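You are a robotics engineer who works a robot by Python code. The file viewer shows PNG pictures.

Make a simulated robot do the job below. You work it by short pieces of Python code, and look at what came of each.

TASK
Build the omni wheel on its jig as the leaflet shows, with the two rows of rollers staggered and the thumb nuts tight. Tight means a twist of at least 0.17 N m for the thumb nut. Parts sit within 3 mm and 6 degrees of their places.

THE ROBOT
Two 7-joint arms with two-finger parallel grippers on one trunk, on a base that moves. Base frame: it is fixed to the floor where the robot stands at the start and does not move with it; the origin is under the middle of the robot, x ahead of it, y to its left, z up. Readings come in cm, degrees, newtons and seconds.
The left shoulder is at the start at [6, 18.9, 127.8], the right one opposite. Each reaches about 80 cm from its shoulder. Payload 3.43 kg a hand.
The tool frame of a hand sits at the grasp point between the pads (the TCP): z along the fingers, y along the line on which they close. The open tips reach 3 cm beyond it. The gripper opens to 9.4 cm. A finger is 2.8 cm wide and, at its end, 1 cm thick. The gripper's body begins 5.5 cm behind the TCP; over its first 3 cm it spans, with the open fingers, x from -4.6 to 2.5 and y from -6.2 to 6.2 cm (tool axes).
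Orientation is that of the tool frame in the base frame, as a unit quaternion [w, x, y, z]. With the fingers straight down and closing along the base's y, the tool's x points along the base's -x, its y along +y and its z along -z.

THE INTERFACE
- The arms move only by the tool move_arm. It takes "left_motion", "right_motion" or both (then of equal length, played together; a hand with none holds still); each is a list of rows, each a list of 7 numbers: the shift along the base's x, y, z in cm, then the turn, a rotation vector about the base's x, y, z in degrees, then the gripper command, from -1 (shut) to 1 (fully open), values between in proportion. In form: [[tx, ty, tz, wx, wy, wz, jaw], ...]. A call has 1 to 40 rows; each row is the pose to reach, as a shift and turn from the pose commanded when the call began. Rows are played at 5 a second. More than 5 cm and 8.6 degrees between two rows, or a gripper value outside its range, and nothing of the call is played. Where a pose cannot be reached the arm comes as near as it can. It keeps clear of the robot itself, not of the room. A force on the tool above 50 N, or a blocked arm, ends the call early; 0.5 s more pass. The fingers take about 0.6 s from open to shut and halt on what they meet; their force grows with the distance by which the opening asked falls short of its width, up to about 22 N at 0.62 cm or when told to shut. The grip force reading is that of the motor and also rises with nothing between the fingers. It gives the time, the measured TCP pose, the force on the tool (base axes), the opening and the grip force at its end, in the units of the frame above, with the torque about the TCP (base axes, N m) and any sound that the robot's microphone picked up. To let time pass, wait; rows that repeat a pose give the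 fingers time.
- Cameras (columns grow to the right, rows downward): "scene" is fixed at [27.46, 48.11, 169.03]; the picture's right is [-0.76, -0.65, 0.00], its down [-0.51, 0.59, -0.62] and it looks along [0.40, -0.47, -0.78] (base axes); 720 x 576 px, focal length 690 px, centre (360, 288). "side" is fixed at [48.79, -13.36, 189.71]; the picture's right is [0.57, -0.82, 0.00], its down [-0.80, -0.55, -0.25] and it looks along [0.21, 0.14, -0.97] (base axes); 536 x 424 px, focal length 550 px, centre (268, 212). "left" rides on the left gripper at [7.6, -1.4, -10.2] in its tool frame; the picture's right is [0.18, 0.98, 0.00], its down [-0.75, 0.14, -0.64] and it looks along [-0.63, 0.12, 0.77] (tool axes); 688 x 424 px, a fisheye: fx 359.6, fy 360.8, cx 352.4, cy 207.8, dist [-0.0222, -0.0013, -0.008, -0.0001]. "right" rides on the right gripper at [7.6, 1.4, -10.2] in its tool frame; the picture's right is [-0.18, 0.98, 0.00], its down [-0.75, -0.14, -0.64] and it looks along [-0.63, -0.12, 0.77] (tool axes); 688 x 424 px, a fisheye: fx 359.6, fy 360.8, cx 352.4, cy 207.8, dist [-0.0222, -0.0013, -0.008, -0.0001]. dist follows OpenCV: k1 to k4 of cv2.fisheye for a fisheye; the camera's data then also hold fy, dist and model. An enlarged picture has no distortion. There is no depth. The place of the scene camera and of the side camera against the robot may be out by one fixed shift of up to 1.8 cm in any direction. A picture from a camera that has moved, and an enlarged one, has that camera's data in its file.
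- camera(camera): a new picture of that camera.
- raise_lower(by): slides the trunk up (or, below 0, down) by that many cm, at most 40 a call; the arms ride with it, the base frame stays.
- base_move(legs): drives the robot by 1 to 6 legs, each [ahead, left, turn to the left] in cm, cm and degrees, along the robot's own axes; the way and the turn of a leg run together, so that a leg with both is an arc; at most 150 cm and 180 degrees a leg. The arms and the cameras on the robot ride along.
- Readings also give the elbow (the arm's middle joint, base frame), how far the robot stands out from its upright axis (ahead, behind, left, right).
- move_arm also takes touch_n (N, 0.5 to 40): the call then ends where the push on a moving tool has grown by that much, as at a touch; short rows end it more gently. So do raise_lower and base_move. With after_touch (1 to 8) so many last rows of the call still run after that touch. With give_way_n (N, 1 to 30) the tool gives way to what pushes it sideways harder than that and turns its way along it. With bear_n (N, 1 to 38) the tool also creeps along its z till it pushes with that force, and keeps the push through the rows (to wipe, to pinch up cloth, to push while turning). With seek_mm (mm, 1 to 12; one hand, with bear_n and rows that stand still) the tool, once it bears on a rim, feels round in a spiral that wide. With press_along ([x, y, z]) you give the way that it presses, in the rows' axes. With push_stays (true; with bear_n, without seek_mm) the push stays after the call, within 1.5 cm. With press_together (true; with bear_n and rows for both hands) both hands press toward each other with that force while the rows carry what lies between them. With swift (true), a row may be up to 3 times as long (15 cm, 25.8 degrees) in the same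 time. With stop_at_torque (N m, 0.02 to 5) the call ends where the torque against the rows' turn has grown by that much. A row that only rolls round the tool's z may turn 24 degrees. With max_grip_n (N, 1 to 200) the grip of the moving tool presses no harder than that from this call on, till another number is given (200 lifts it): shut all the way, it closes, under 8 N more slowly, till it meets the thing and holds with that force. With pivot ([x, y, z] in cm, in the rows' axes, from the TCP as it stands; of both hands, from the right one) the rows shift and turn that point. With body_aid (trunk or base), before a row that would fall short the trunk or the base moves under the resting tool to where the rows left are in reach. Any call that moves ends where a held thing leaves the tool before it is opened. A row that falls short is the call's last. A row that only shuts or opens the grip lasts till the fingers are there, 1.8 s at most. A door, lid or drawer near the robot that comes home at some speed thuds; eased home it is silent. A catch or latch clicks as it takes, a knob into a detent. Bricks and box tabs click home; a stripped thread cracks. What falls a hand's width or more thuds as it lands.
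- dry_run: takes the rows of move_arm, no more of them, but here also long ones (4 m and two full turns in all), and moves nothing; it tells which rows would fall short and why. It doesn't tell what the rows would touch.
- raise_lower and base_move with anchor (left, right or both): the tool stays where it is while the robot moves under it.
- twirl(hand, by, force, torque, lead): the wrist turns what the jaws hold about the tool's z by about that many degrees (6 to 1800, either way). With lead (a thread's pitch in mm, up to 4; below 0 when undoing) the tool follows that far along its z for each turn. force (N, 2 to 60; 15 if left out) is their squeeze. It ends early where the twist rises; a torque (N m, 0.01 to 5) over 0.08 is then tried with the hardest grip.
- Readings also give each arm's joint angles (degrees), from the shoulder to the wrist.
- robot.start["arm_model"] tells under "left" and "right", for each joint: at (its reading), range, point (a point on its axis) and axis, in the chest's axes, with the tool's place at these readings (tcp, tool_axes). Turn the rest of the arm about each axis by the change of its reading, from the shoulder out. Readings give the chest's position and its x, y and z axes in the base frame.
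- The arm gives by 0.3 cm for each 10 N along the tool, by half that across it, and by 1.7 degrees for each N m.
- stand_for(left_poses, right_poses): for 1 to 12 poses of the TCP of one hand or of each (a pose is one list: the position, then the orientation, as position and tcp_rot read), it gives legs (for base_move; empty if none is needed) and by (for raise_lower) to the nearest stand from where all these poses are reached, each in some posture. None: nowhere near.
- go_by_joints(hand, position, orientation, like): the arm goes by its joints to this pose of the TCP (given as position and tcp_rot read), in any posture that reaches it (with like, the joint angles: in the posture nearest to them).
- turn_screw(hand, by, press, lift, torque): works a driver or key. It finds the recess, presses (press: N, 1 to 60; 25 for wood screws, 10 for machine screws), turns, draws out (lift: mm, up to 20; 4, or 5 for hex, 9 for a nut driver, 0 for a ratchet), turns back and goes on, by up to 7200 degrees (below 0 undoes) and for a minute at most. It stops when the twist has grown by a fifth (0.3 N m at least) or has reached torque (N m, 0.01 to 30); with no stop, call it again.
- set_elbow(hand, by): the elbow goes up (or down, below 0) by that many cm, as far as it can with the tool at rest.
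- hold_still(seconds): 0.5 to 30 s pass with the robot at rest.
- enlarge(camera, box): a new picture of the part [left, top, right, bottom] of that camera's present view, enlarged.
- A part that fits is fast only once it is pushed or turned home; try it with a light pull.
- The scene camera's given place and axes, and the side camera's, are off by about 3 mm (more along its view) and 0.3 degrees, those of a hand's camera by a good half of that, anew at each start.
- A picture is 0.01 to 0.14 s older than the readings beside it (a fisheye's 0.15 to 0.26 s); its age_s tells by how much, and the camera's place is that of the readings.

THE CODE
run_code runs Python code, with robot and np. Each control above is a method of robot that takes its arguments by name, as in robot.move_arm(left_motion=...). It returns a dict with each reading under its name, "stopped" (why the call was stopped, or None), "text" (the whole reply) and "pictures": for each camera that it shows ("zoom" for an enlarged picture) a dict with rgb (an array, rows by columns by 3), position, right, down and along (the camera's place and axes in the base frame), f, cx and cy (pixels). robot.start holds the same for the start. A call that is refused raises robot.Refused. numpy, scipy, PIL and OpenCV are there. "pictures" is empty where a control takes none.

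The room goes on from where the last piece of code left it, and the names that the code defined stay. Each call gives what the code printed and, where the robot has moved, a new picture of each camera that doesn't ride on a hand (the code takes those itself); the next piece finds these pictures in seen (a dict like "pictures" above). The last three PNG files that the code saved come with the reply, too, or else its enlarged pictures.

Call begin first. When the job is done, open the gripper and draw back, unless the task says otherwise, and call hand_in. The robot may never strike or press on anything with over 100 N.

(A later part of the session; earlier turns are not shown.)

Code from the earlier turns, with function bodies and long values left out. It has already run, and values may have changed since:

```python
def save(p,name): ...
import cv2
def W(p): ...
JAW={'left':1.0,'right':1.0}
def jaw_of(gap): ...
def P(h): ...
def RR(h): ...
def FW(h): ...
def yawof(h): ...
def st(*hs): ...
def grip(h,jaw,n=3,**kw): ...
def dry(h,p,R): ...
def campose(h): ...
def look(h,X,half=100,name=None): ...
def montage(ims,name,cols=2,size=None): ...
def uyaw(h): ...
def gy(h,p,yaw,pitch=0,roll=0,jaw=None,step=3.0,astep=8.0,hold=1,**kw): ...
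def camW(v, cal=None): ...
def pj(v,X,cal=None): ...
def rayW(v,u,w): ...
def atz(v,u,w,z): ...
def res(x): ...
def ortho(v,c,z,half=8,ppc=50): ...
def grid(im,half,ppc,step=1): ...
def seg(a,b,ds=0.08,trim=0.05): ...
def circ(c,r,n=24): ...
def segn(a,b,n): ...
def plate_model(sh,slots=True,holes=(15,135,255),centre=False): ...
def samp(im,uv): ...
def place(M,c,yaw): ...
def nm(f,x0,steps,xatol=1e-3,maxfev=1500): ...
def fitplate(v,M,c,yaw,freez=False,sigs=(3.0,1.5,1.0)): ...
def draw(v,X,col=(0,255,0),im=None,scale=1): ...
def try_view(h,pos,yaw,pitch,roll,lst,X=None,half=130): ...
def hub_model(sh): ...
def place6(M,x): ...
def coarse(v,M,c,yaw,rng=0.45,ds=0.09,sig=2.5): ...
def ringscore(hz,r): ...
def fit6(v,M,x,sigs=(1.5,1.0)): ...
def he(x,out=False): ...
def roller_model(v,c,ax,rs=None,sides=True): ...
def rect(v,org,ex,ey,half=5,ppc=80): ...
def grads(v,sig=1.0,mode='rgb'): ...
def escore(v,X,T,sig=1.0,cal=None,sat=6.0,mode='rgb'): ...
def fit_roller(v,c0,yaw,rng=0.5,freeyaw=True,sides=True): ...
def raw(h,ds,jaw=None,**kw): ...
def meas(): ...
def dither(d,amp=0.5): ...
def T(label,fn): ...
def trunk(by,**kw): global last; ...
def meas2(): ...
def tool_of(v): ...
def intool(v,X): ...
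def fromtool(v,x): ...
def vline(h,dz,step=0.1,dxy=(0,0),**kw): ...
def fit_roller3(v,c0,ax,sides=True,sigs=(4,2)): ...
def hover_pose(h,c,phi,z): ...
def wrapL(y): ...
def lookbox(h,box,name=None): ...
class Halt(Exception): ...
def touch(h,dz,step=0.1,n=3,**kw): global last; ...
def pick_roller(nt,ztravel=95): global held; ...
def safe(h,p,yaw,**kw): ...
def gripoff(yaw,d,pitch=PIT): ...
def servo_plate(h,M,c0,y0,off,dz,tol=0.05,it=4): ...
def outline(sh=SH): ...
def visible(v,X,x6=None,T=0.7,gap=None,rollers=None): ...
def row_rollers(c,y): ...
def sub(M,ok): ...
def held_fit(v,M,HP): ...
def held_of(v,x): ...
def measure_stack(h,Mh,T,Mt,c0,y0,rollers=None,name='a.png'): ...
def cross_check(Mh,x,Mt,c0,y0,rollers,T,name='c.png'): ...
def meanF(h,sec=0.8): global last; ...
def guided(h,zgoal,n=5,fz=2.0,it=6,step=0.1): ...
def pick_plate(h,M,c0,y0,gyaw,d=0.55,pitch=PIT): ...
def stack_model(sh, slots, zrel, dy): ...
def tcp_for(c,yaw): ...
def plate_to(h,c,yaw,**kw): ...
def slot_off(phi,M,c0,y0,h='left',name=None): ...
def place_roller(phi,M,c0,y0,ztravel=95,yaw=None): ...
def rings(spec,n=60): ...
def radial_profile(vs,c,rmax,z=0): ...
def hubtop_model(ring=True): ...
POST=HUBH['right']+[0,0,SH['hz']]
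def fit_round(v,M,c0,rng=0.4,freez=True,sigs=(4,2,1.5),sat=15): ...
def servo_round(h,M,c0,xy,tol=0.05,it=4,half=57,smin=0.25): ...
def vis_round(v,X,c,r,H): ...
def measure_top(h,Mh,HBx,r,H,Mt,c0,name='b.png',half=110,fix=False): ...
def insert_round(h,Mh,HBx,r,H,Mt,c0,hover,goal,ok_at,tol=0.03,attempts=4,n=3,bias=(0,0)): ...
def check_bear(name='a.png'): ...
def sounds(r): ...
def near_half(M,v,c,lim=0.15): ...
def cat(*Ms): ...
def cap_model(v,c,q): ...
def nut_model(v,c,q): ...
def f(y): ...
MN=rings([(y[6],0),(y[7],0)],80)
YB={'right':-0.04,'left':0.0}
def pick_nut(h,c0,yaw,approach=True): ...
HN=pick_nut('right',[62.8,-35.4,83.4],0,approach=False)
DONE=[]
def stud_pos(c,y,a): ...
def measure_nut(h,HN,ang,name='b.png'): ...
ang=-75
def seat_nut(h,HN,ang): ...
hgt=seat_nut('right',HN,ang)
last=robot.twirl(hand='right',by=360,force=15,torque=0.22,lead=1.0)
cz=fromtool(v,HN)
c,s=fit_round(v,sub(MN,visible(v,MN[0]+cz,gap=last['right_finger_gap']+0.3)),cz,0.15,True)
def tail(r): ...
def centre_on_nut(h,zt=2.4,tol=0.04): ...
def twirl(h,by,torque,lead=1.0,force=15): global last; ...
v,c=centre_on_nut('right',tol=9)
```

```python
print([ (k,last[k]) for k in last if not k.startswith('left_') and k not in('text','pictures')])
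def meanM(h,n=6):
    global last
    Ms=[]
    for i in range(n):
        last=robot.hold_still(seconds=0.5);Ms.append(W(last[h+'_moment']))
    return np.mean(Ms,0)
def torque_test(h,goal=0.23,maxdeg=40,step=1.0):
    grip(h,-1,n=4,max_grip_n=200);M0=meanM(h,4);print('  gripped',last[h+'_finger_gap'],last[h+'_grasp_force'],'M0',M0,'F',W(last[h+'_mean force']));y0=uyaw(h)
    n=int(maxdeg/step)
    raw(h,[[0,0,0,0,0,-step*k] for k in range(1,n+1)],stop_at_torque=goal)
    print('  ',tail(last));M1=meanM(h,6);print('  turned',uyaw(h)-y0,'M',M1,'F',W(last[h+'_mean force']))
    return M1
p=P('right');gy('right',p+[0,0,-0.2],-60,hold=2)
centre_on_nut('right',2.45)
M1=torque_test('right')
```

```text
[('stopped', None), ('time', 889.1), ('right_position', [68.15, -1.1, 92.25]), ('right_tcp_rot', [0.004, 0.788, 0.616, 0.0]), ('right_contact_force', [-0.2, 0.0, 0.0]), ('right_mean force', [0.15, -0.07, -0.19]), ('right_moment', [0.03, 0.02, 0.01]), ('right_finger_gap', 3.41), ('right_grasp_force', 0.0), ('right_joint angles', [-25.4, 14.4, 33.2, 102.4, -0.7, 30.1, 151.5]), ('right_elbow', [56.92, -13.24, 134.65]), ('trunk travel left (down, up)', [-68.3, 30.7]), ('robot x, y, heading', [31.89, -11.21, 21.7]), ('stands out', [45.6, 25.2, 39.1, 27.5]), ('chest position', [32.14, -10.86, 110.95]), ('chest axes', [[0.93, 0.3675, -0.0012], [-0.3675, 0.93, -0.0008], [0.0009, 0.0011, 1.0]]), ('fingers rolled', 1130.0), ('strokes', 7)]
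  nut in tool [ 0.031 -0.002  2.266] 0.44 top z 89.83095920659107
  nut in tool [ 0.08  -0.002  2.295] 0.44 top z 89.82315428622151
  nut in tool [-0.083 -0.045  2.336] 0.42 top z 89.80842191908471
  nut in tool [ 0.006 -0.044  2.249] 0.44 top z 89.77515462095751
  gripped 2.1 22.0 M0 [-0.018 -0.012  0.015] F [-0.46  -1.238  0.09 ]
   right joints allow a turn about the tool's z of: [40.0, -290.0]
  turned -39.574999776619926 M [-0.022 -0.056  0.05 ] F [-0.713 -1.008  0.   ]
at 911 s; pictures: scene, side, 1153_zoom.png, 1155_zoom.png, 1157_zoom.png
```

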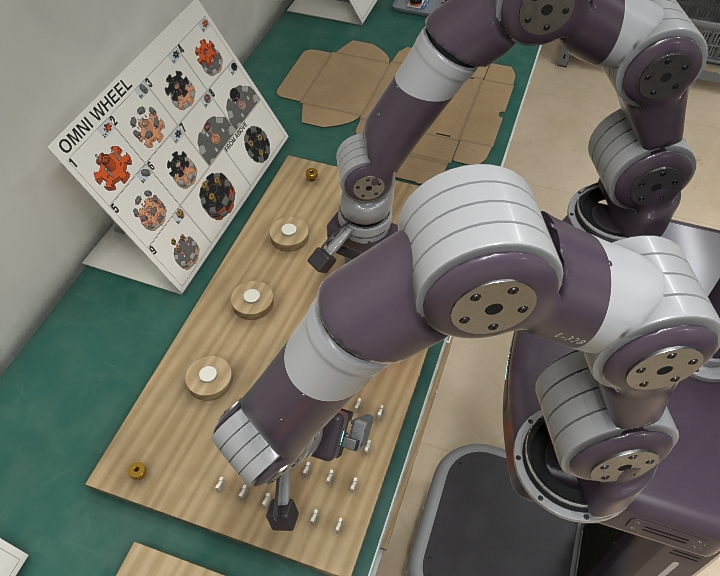

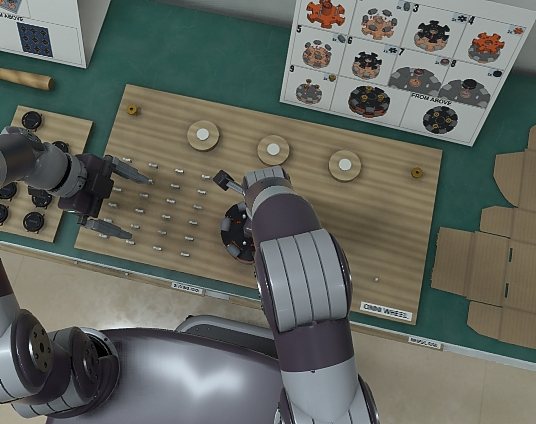

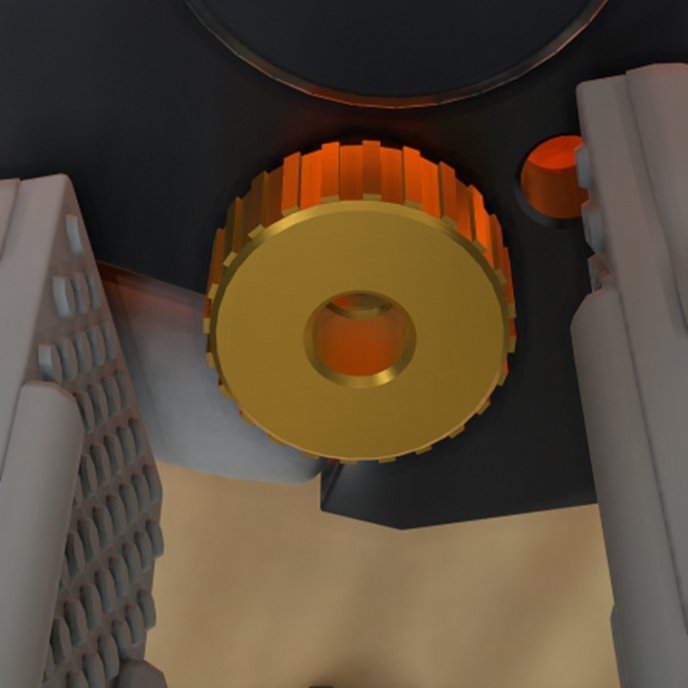

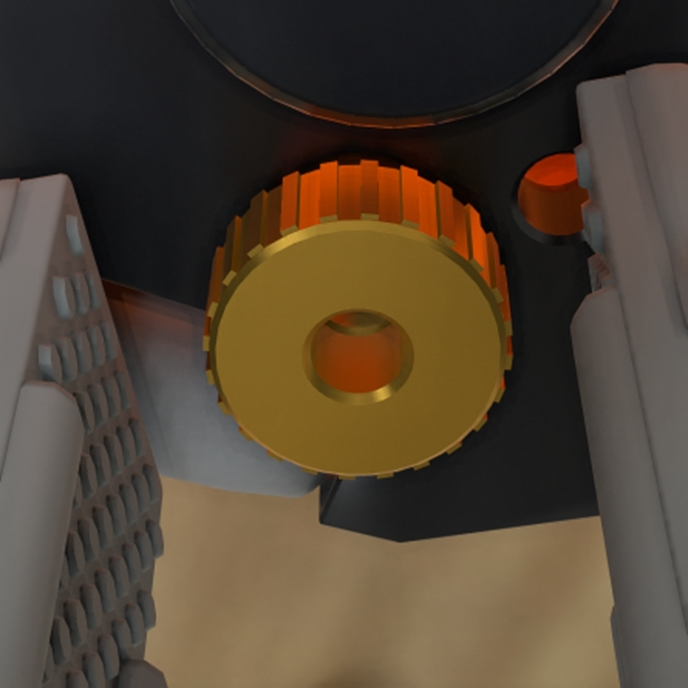

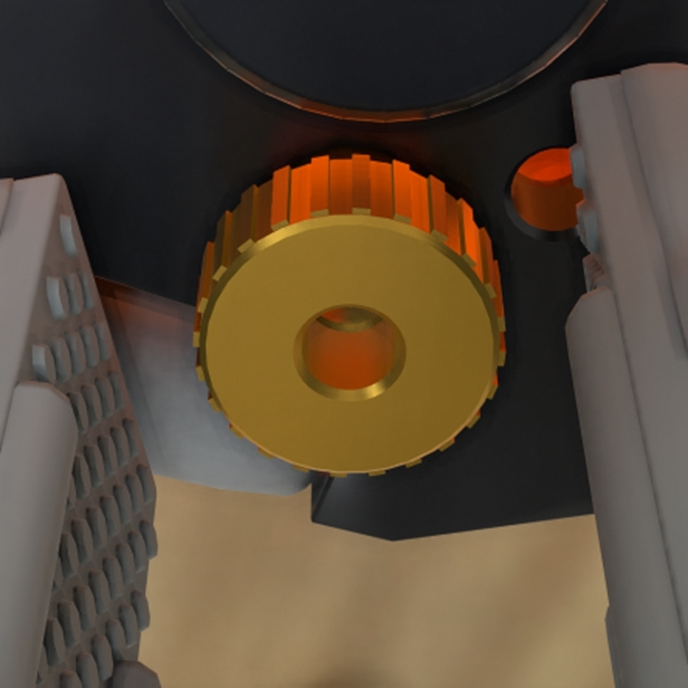

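```python
def slow_turn(h,deg,goal,step=1.0):
    n=int(round(deg/step));y0=uyaw(h)
    j=JAW[h];rows=[[0,0,0,0,0,-step*k,float(j)] for k in range(1,n+1)]
    global last
    last=robot.move_arm(**{h+'_motion':rows},stop_at_torque=goal);s=last['stopped'];Mi=W(last[h+'_moment']);snd=sounds(last)
    M=meanM(h,5);print('  turned %.1f'%(uyaw(h)-y0),'Mz end %.3f'%Mi[2],'mean M',M,'F',W(last[h+'_mean force']),'gap',last[h+'_finger_gap'],snd,'| stop:',s)
    return M[2],s
Mz,s=slow_turn('right',30,0.17)
```

```text
turned -30.5 Mz end 0.130 mean M [-0.001 -0.045  0.05 ] F [ 2.87  -0.604 -0.37 ] gap 2.08 [] | stop: None
at 923 s; pictures: scene, side
```

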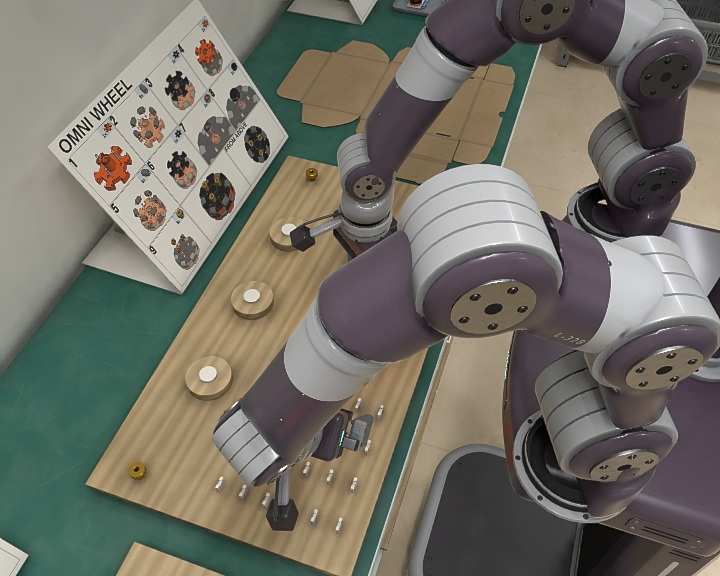

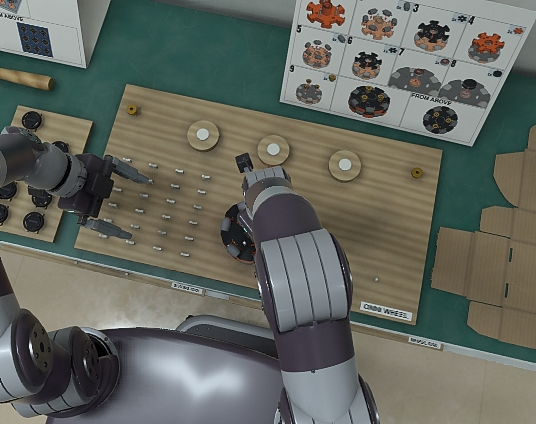

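```python
def knurl_phase(h,zt=2.4):
    v=look(h,P(h)-[0,0,2.4],57);cz=fromtool(v,[0,YB[h],zt])
    c,s=fit_round(v,sub(MN,visible(v,MN[0]+cz,gap=last[h+'_finger_gap']+0.4)),cz,0.2,True)
    R=tool_of(v)[1];a=np.radians(np.arange(-45,45,0.25));g=cv2.GaussianBlur(v['rgb'].astype(np.float32),(0,0),1.0)
    sig=0
    for dz in (0.25,0.4,0.55):
        X=c+1.07*(np.cos(a)[:,None]*R[:,0]+np.sin(a)[:,None]*R[:,1])-[0,0,dz]
        u=samp(g,pj(v,X)).sum(1);sig=sig+np.abs(np.gradient(u))
    z=np.sum((sig-sig.mean())*np.hanning(len(a))*np.exp(1j*24*a))
    return np.degrees(np.angle(z))/24,intool(v,c),v
def regrip(h,yaw,zt=2.4):
    grip(h,jaw_of(3.2),n=4)
    raw(h,[[0,0,0,0,0,(yaw-uyaw(h))*k/20] for k in range(1,21)]+[[0,0,0,0,0,yaw-uyaw(h)]]) if abs(yaw-uyaw(h))<=170 else None
    e=yawof(h)
    if abs(e[1])+abs(e[2])>0.8: gy(h,P(h),yaw,hold=2)
    v,c=centre_on_nut(h,zt,0.05);dz=zt-intool(v,c)[2]
    if abs(dz)>0.1: raw(h,[[0,0,dz]]*2)
    grip(h,-1,n=4,max_grip_n=200)
regrip('right',20)
ph,t,v=knurl_phase('right');print('phase',round(ph,1),t);ims=[v['rgb']]
for i in range(3):
    Mz,s=slow_turn('right',10,0.22)
    ph,t,v=knurl_phase('right');print('phase',round(ph,1),t);ims.append(v['rgb'])
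    if s: break
montage(ims,'a.png',2,500)
```

```text
nut in tool [ 0.045 -0.073  2.386] 0.51 top z 89.76398011540272
  nut in tool [ 0.088 -0.099  2.381] 0.51 top z 89.79196460207906
  nut in tool [-0.04  -0.038  2.421] 0.51 top z 89.74992194716077
phase -2.4 [-0.049 -0.044  2.419]
  turned -10.1 Mz end 0.080 mean M [0.072 0.04  0.058] F [-1.224  2.037  2.4  ] gap 2.04 [] | stop: None
phase 3.9 [-0.057 -0.04   2.384]
  turned -9.6 Mz end 0.130 mean M [0.044 0.034 0.048] F [-1.588  2.096 -0.16 ] gap 2.04 [] | stop: None
phase -5.0 [-0.017 -0.048  2.388]
  turned -9.7 Mz end 0.120 mean M [0.036 0.025 0.07 ] F [-1.06   2.069  0.13 ] gap 2.12 [] | stop: None
phase 5.4 [-0.008 -0.045  2.384]
at 949 s; pictures: scene, side, a.png
```

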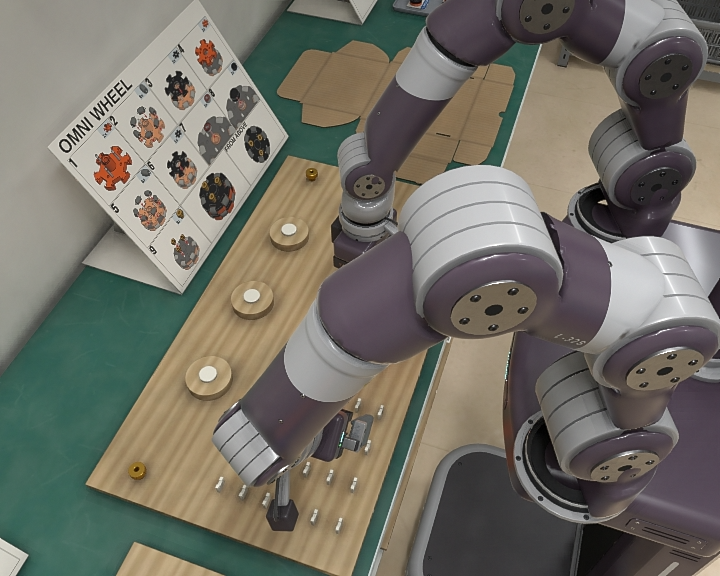

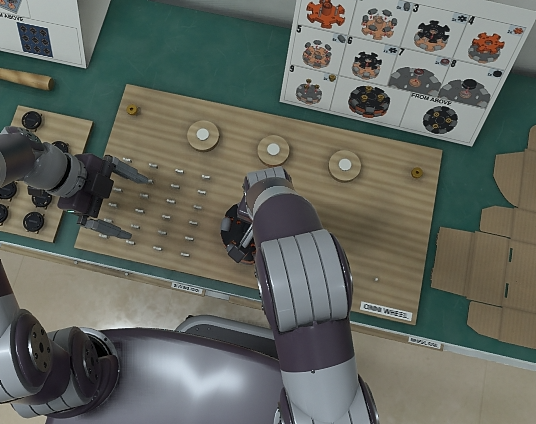

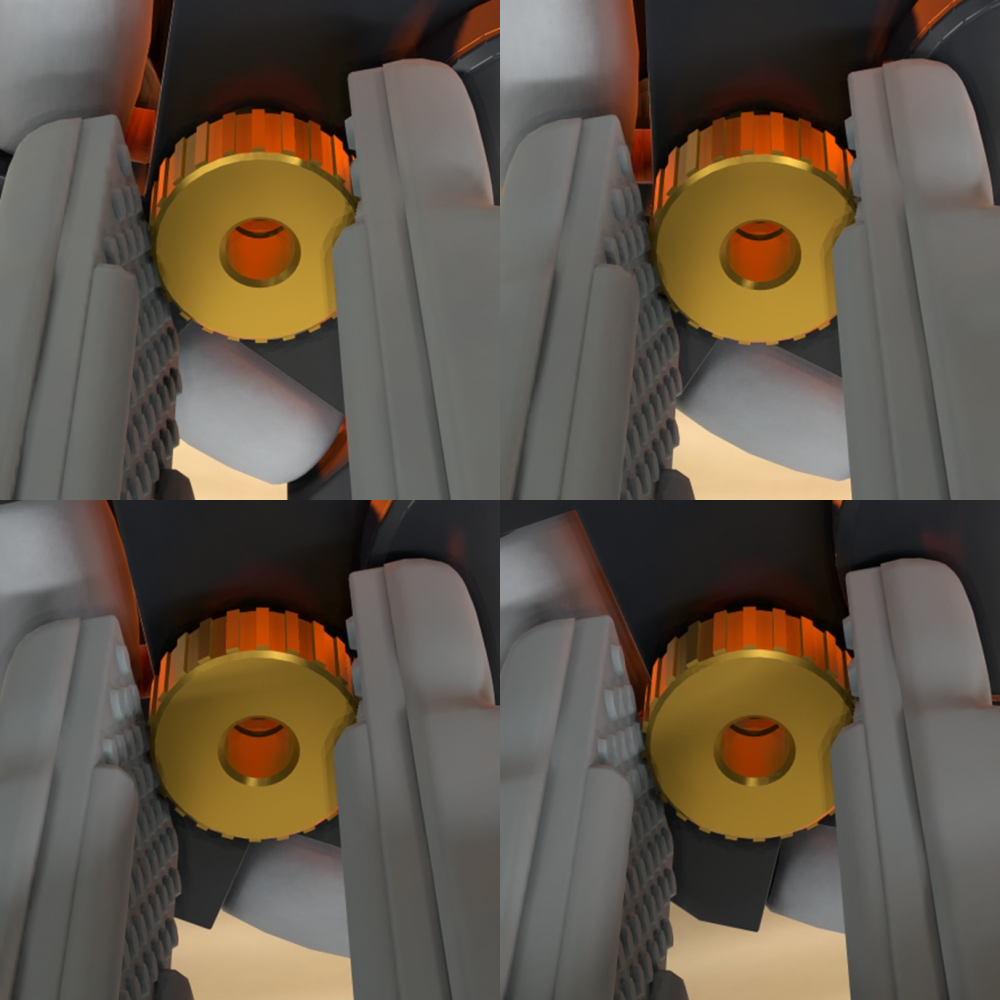

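```python
grip('right',jaw_of(3.2),n=4)
v,c=centre_on_nut('right',2.3,0.05);dz=2.3-intool(v,c)[2];raw('right',[[0,0,dz]]*2)
ph,t,v=knurl_phase('right',2.3);print('phase',ph,t,uyaw('right'))
twirl('right',90,0.21,lead=1.0,force=22)
print(last['stopped'])
ph,t,v=knurl_phase('right',2.3);print('phase',ph,t,uyaw('right'))
w=look('left',stud_pos(POST,0,ang)+[0,0,0.5],35,'c.png')
```

```text
nut in tool [0.063 0.019 2.377] 0.5 top z 89.83298849771909
  nut in tool [-0.046  0.001  2.326] 0.51 top z 89.91381275249515
  nut in tool [-0.064 -0.033  2.358] 0.51 top z 89.89060437017255
  nut in tool [ 0.04  -0.112  2.37 ] 0.51 top z 89.71202010574876
phase 4.609502524917054 [-0.005 -0.05   2.325] -9.994006860021901
fingers rolled: 90.0 | strokes: 2
right t 960.9 P [ 62.955 -26.28   91.96 ] ypr [-99.933  -0.339   0.128] F [ 0.372 -0.148 -0.5  ] M [0.022 0.002 0.   ] gap 3.37 gf 0.2 J [-25.4, 14.8, 33.3, 102.4, -0.7, 29.5, 125.8] stop None
None
phase -4.220859860849218 [ 0.021 -0.036  2.312] -99.93255683528498
at 961 s; pictures: scene, side, c.png
```

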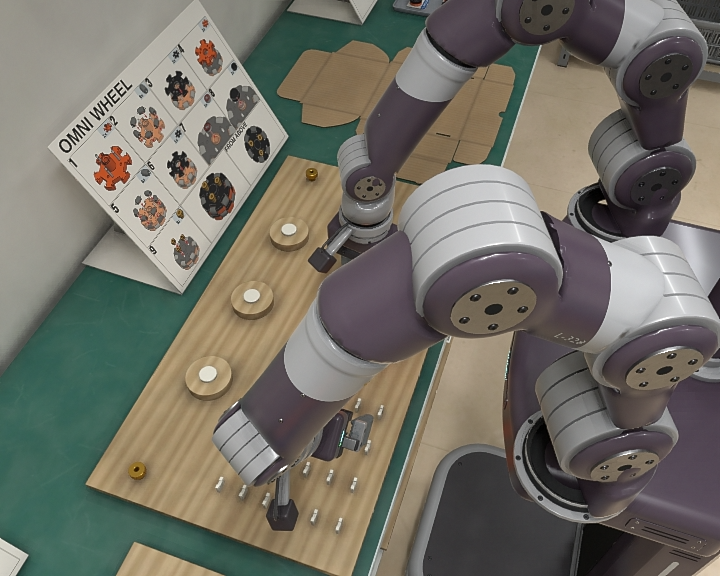

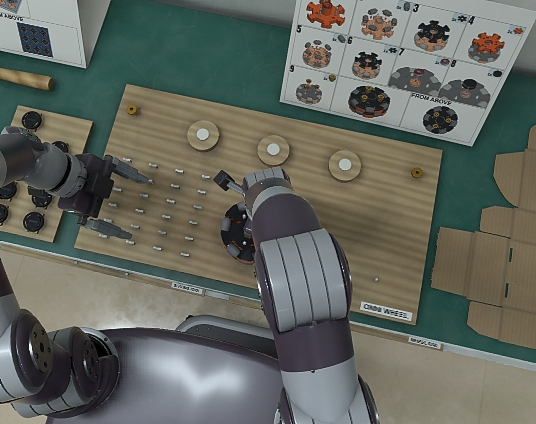

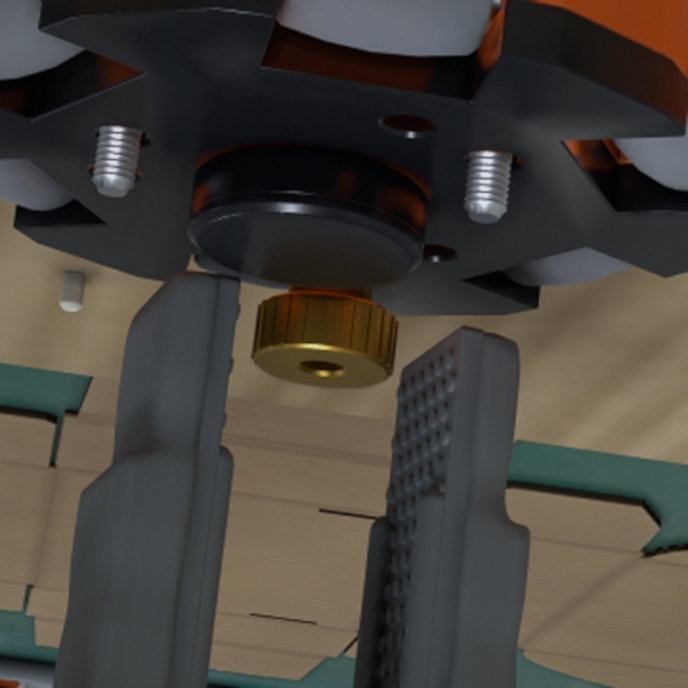

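```python
def turn(h,deg,step,goal,**kw):
    global last
    n=int(round(deg/step));y0=uyaw(h)
    rows=[[0,0,0,0,0,-step*k,float(JAW[h])] for k in range(1,n+1)]
    last=robot.move_arm(**{h+'_motion':rows},stop_at_torque=goal,**kw);s=last['stopped']
    print('  step',step,'goal',goal,'turned %.1f'%(uyaw(h)-y0),'M',W(last[h+'_moment']),'F',FW(h),'gap',last[h+'_finger_gap'],'gf',last[h+'_grasp_force'],sounds(last),'| stop:',s)
    return s
regrip('right',60,2.3);st('right')
for step,goal in ((3,0.12),(3,0.15),(3,0.18),(6,0.18),(6,0.21)):
    ph0=knurl_phase('right',2.3)[0]
    turn('right',30,step,goal)
    print('   phase',round(ph0,1),'->',round(knurl_phase('right',2.3)[0],1))
    last=robot.hold_still(seconds=1.5)
```

```text
nut in tool [ 0.001 -0.143  2.374] 0.57 top z 89.61835698367237
  nut in tool [-0.026 -0.074  2.293] 0.58 top z 89.68950178482417
right t 968.4 P [ 62.996 -26.339  92.1  ] ypr [60.025  0.173  0.15 ] F [-2.138  1.389  0.1  ] M [0.048 0.013 0.05 ] gap 2.12 gf 22.1 J [-25.0, 15.0, 33.1, 102.5, 0.1, 29.5, -35.2] stop None
  step 3 goal 0.12 turned -20.5 M [ 0.011  0.028 -0.03 ] F [-1.023  0.945  0.5  ] gap 2.06 gf 21.7 [] | stop: stopped in row 8 (right hand): the torque grew by the amount asked; the commanded pose is now the measured one
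   phase 5.8 -> 1.1
  step 3 goal 0.15 turned -17.9 M [ 0.    0.   -0.06] F [ 0.015  1.931 -0.3  ] gap 2.1 gf 22.2 [] | stop: stopped in row 8 (right hand): the torque grew by the amount asked; the commanded pose is now the measured one
   phase 1.1 -> -1.4
  step 3 goal 0.18 turned -4.9 M [ 0.002  0.032 -0.05 ] F [-0.244  1.281 -0.6  ] gap 2.11 gf 22.4 [] | stop: stopped in row 3 (right hand): the torque grew by the amount asked; the commanded pose is now the measured one
   phase -1.1 -> -5.5
  step 6 goal 0.18 turned -29.6 M [0.024 0.033 0.16 ] F [1.333 2.268 1.9  ] gap 2.06 gf 22.0 [] | stop: None
   phase -5.4 -> -3.5
  step 6 goal 0.21 turned -30.0 M [0.015 0.037 0.08 ] F [-1.469  0.907 -0.1  ] gap 2.08 gf 22.2 [] | stop: None
   phase -7.4 -> 1.2
at 985 s; pictures: scene, side, 1244_zoom.png, 1246_zoom.png, 1248_zoom.png
```

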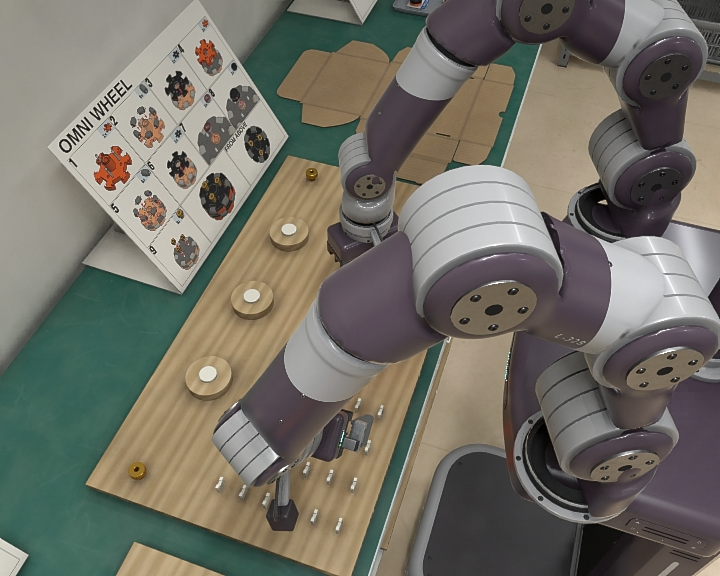

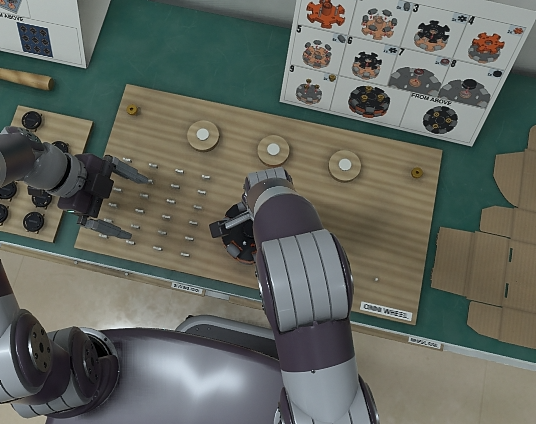

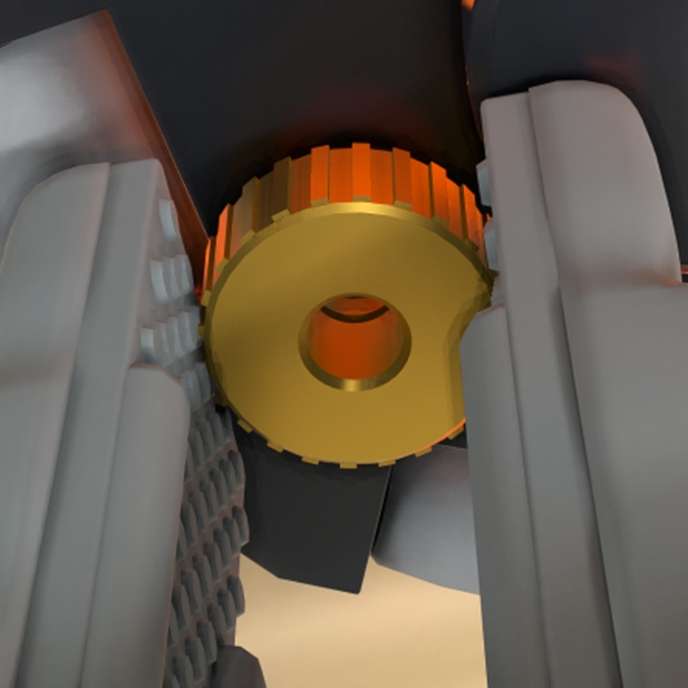

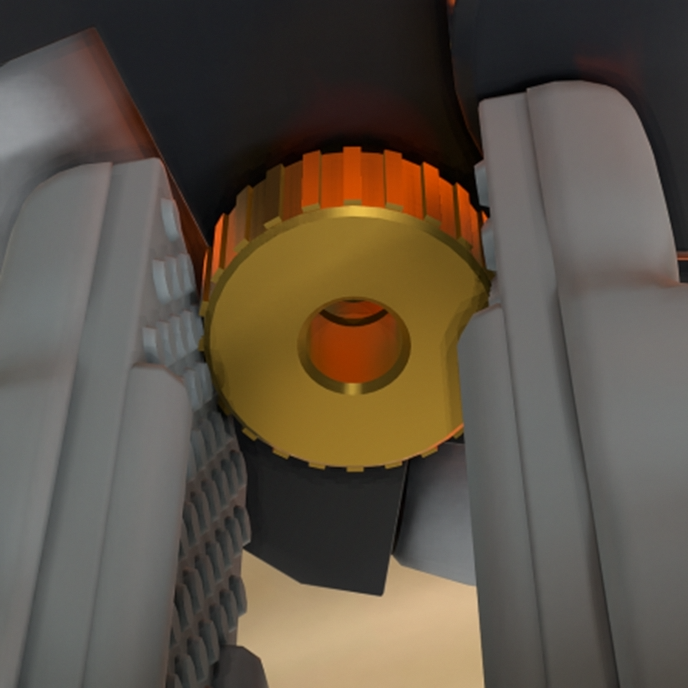

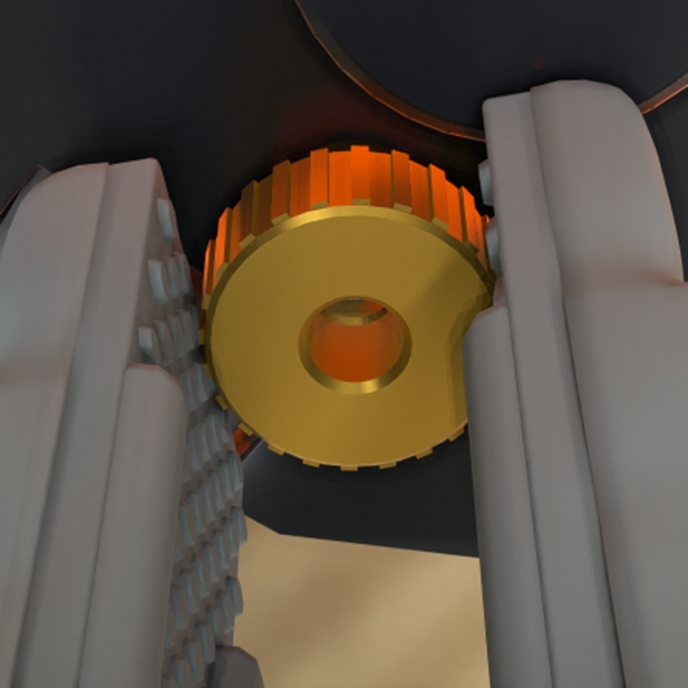

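```python
regrip('right',-75,2.45);st('right')
print(meanF('right'))
for i in range(9):
    raw('right',[[0,0,-0.05],[0,0,-0.1],[0,0,-0.15]]);F1=FW('right')
    F=meanF('right',0.6);t=knurl_phase('right',2.3)[1]
    print(i,'F end',F1,'mean',F,'nut z in tool %.2f'%t[2],'gap',last['right_finger_gap'],'P',P('right')[2])
    if F[2]>24 or t[2]<1.6: break
w=look('left',stud_pos(POST,0,ang)+[0,0,0.5],35,'c.png')
```

```text
nut in tool [ 0.093 -0.018  2.295] 0.41 top z 89.71127519730813
  nut in tool [-0.023 -0.069  2.341] 0.43 top z 89.69399824257246
right t 993.5 P [ 62.979 -26.408  92.04 ] ypr [-74.933   0.205  -0.103] F [ 0.019 -0.223  0.9  ] M [ 0.019 -0.007  0.   ] gap 2.07 gf 22.7 J [-24.9, 14.8, 32.9, 102.7, 0.3, 29.4, 99.5] stop None
[-0.366  0.189  0.14 ]
0 F end [-0.238 -1.95   5.1  ] mean [-0.098 -1.436  4.63 ] nut z in tool 2.40 gap 2.07 P 92.04
1 F end [-0.293 -2.359  7.5  ] mean [-0.714 -1.578  6.99 ] nut z in tool 2.40 gap 2.07 P 92.04
2 F end [-1.09 -3.01 12.6 ] mean [-1.266 -2.424 12.27 ] nut z in tool 2.39 gap 2.07 P 92.03
3 F end [-1.409 -1.377 12.5  ] mean [-1.333 -2.322 12.47 ] nut z in tool 2.32 gap 2.07 P 92.05
4 F end [-0.405 -2.099 12.3  ] mean [-1.339 -2.039 12.4  ] nut z in tool 2.11 gap 2.07 P 91.87
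5 F end [-1.964 -2.232 11.7  ] mean [-1.233 -2.232 12.49 ] nut z in tool 1.95 gap 2.07 P 91.75
6 F end [-1.633 -0.857 11.5  ] mean [-1.052 -1.562 11.98 ] nut z in tool 2.51 gap 2.08 P 91.53
7 F end [-1.24  -2.305 12.4  ] mean [-0.843 -1.957 12.24 ] nut z in tool 2.32 gap 2.1 P 91.36
8 F end [-1.358  1.186 12.9  ] mean [-1.157  0.095 12.35 ] nut z in tool 2.71 gap 2.07 P 91.16
at 1007 s; pictures: scene, side, c.png
```

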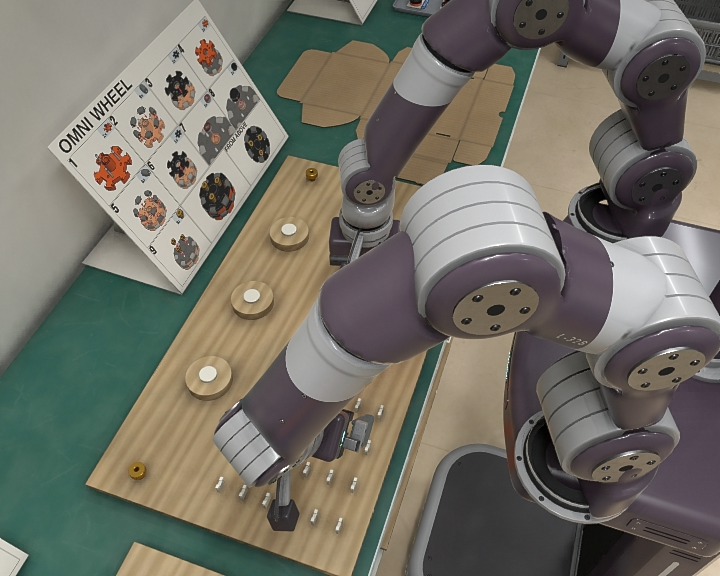

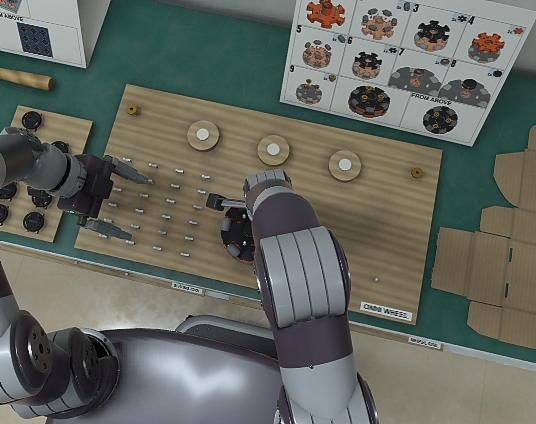

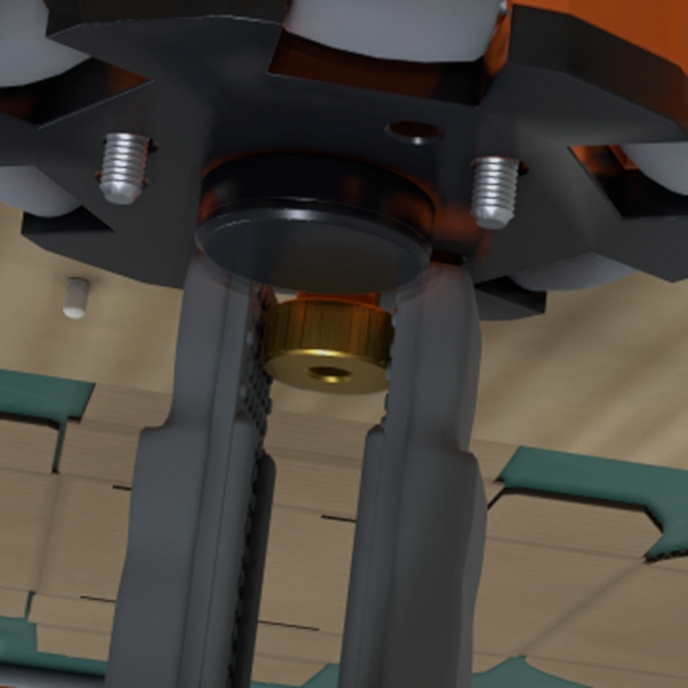

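```python
raw('right',[[0,0,0.2],[0,0,0.37],[0,0,0.37]]);print(meanF('right'))
grip('right',jaw_of(3.2),n=4)
vline('right',0.9,0.3)
v,c=centre_on_nut('right',2.35,0.05);dz=2.35-intool(v,c)[2];raw('right',[[0,0,dz]]*2)
def relaxed_try(h,deg,step,goal):
    grip(h,jaw_of(2.8),n=3);grip(h,-1,n=3);M0=meanM(h,4)[2];print('M0 %.3f'%M0,end='');s=turn(h,deg,step,goal);return s,M0
regrip('right',100,2.35) if abs(100-uyaw('right'))<=170 else regrip('right',90,2.35)
for step,goal in ((2,0.13),(2,0.15),(2,0.17),(2,0.19)):
    relaxed_try('right',44,step,goal)
st('right')
```

```text
[-1.347  1.699  2.02 ]
  nut in tool [-0.055 -0.024  2.274] 0.44 top z 89.87132333381732
  nut in tool [ 0.015 -0.034  2.287] 0.43 top z 89.84963612258451
  nut in tool [-0.032 -0.055  2.444] 0.66 top z 89.65553938656487
M0 0.013  step 2 goal 0.13 turned -9.3 M [-0.013 -0.006  0.   ] F [ 0.315  0.521 -0.2  ] gap 2.09 gf 22.0 [] | stop: stopped in row 6 (right hand): the torque grew by the amount asked; the commanded pose is now the measured one
M0 -0.003  step 2 goal 0.15 turned -23.3 M [-0.024 -0.033 -0.01 ] F [ 0.113 -0.798 -0.7  ] gap 2.12 gf 22.0 [] | stop: stopped in row 13 (right hand): the torque grew by the amount asked; the commanded pose is now the measured one
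M0 0.013  step 2 goal 0.17 turned -43.7 M [ 0.032 -0.002  0.09 ] F [ 0.485 -1.485  0.2  ] gap 2.06 gf 22.1 [] | stop: None
M0 -0.030  step 2 goal 0.19 turned -12.1 M [ 0.019 -0.007 -0.03 ] F [ 0.837 -0.871 -1.2  ] gap 2.11 gf 21.3 [] | stop: stopped in row 7 (right hand): the torque grew by the amount asked; the commanded pose is now the measured one
right t 1051.3 P [ 62.955 -26.333  91.97 ] ypr [ 1.256  0.181 -0.314] F [ 0.837 -0.871 -1.2  ] M [ 0.019 -0.007 -0.03 ] gap 2.11 gf 21.3 J [-25.2, 15.1, 32.8, 102.4, -0.3, 29.9, 24.0] stop stopped in row 7 (right hand): the torque grew by the amount asked; the commanded pose is now the measured one
at 1051 s; pictures: scene, side, 1292_zoom.png, 1294_zoom.png, 1298_zoom.png
```

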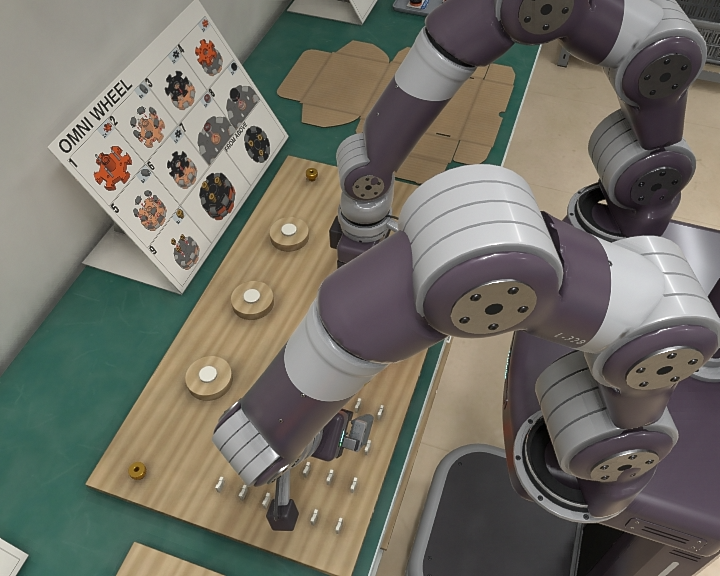

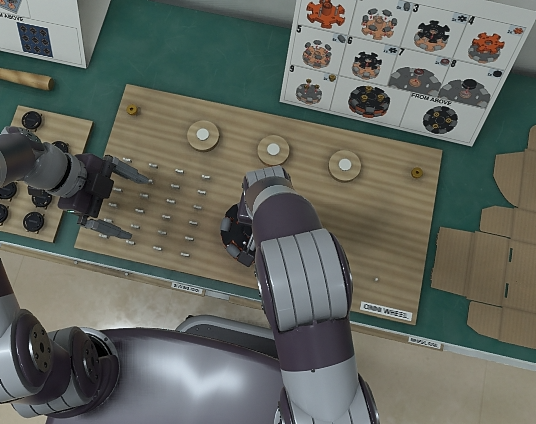

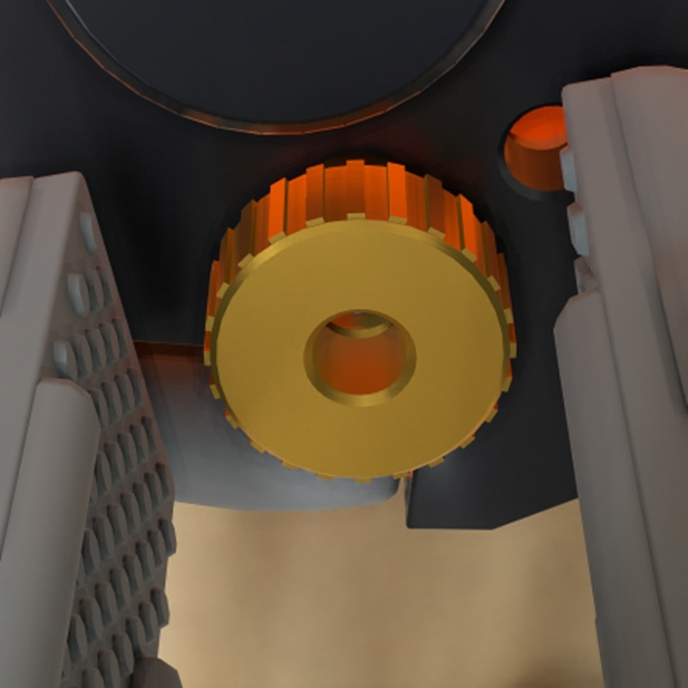

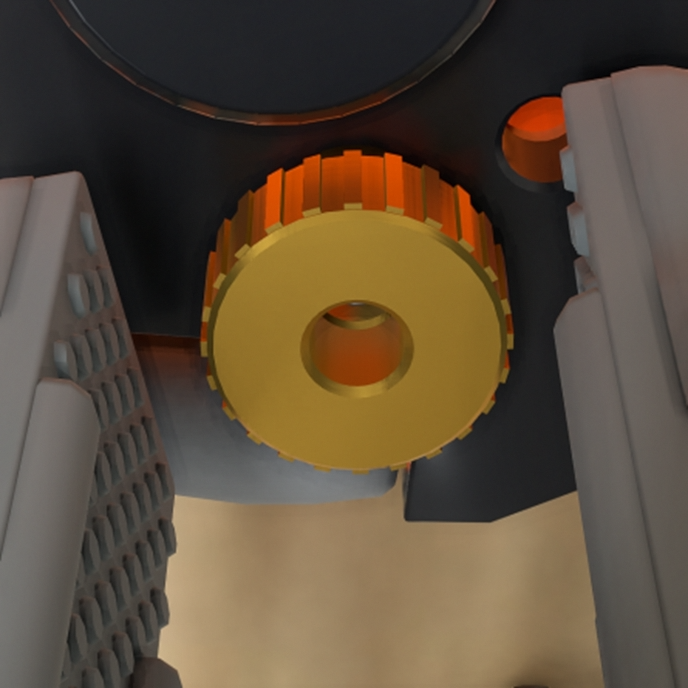

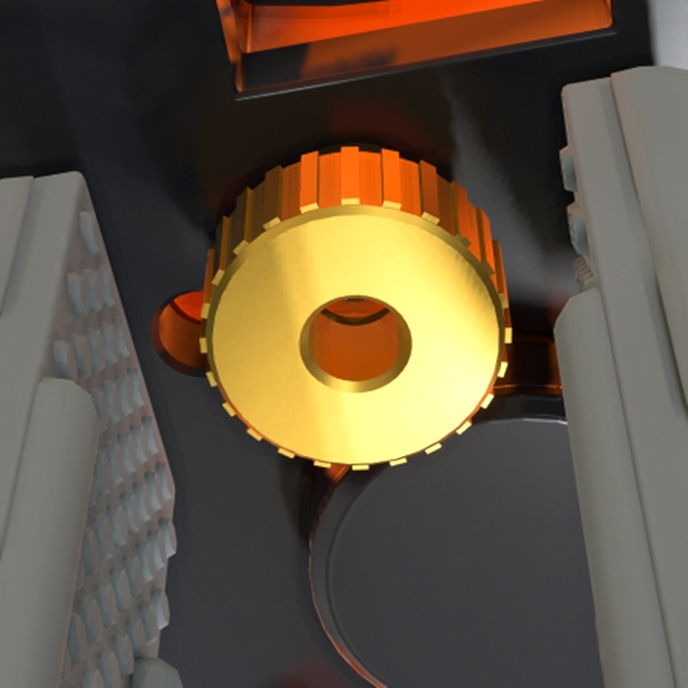

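```python
import inspect
st('right'); st('left')
print(last.keys())
```

```text
right t 1051.3 P [ 62.955 -26.333  91.97 ] ypr [ 1.256  0.181 -0.314] F [ 0.837 -0.871 -1.2  ] M [ 0.019 -0.007 -0.03 ] gap 2.11 gf 21.3 J [-25.2, 15.1, 32.8, 102.4, -0.3, 29.9, 24.0] stop stopped in row 7 (right hand): the torque grew by the amount asked; the commanded pose is now the measured one
left t 1051.3 P [60.057 -0.889 96.98 ] ypr [-90.067 -35.082  -0.255] F [-0.26  -0.112  0.7  ] M [ 0.022  0.056 -0.01 ] gap 9.39 gf 0.1 J [26.5, 6.3, 38.0, 106.4, 39.4, 53.9, -147.1] stop stopped in row 7 (right hand): the torque grew by the amount asked; the commanded pose is now the measured one
dict_keys(['stopped', 'text', 'time', 'left_position', 'left_tcp_rot', 'left_contact_force', 'left_moment', 'left_finger_gap', 'left_grasp_force', 'left_joint angles', 'left_elbow', 'right_position', 'right_tcp_rot', 'right_contact_force', 'right_moment', 'right_finger_gap', 'right_grasp_force', 'right_joint angles', 'right_elbow', "right joints allow a turn about the tool's z of", 'trunk travel left (down, up)', 'robot x, y, heading', 'stands out', 'chest position', 'chest axes', 'stopped in row 7 (right hand)', 'pictures'])
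at 1051 s; pictures: none, as the robot has not moved
```

```python
h='right'
if -75 not in DONE: DONE.append(-75)
grip(h,jaw_of(3.2),n=4)
raw(h,[[0,0,0.5],[0,0,1.0],[0,0,1.5],[0,0,1.5]])
st(h)
v=look('left',np.array([62.2,-23.4,85.5]),150,'a.png')
r=robot.camera(camera='right'); save(r['pictures']['right'],'b.png')
```

```text
right t 1053.2 P [ 63.029 -26.363  93.58 ] ypr [ 1.256  0.181 -0.314] F [-0.409  0.055  0.6  ] M [-0.022 -0.002  0.   ] gap 3.2 gf 0.0 J [-25.1, 13.4, 31.6, 102.8, -0.3, 32.3, 23.8] stop None
at 1053 s; pictures: scene, side, a.png, b.png
```

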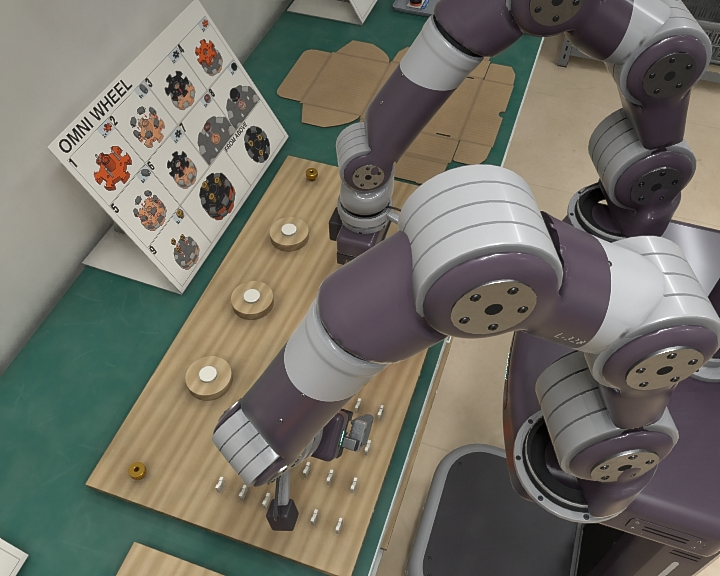

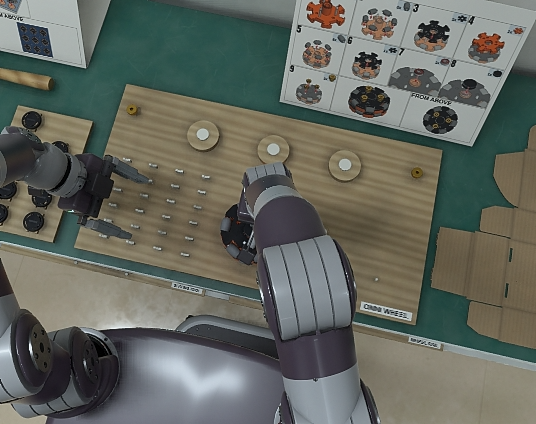

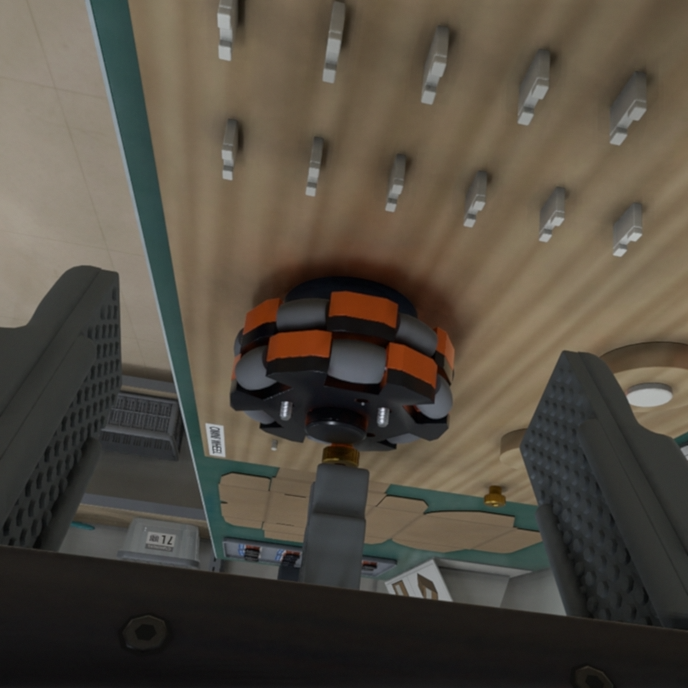

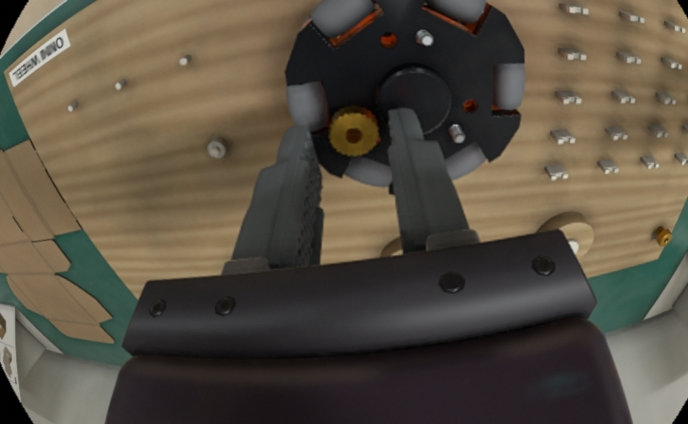

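```python
h='right'
v,c=centre_on_nut(h,3.83,0.04)
ph=knurl_phase(h,3.83); print('phase',ph[0],ph[1], 'yaw',uyaw(h))
PH0=(ph[0],uyaw(h)); save(ph[2],'a.png')
grip(h,jaw_of(1.5),n=4)
st(h)
hit=touch(h,-1.3,0.1,3); st(h); print(hit)
```

```text
nut in tool [0.371 0.024 3.189] 0.35 top z 90.43607972552653
  nut in tool [ 0.121 -0.019  3.379] 0.34 top z 90.27436543104083
  nut in tool [ 0.06  -0.04   3.328] 0.35 top z 90.25480816909324
  nut in tool [ 0.015 -0.043  3.293] 0.34 top z 90.29117180809466
phase -2.0704579988670297 [ 0.016 -0.043  3.292] yaw 1.36829282889318
right t 1056.5 P [ 62.646 -26.189  93.56 ] ypr [ 1.368  0.405 -0.268] F [-0.372  0.148  0.3  ] M [0.   0.   0.02] gap 1.47 gf 0.2 J [-25.5, 12.9, 31.9, 103.5, -0.3, 32.1, 24.3] stop None
right t 1059.3 P [ 62.654 -26.171  92.75 ] ypr [ 1.368  0.405 -0.268] F [-0.315 -0.521  0.   ] M [-0.03   0.033 -0.01 ] gap 1.47 gf 0.0 J [-25.7, 13.9, 32.5, 103.2, -0.3, 30.7, 24.5] stop stopped in row 12 (right hand): the force on the tool changed by as much as was asked; the commanded pose now lies on the row's line, as far along as the tool got
True
at 1059 s; pictures: scene, side, a.png
```

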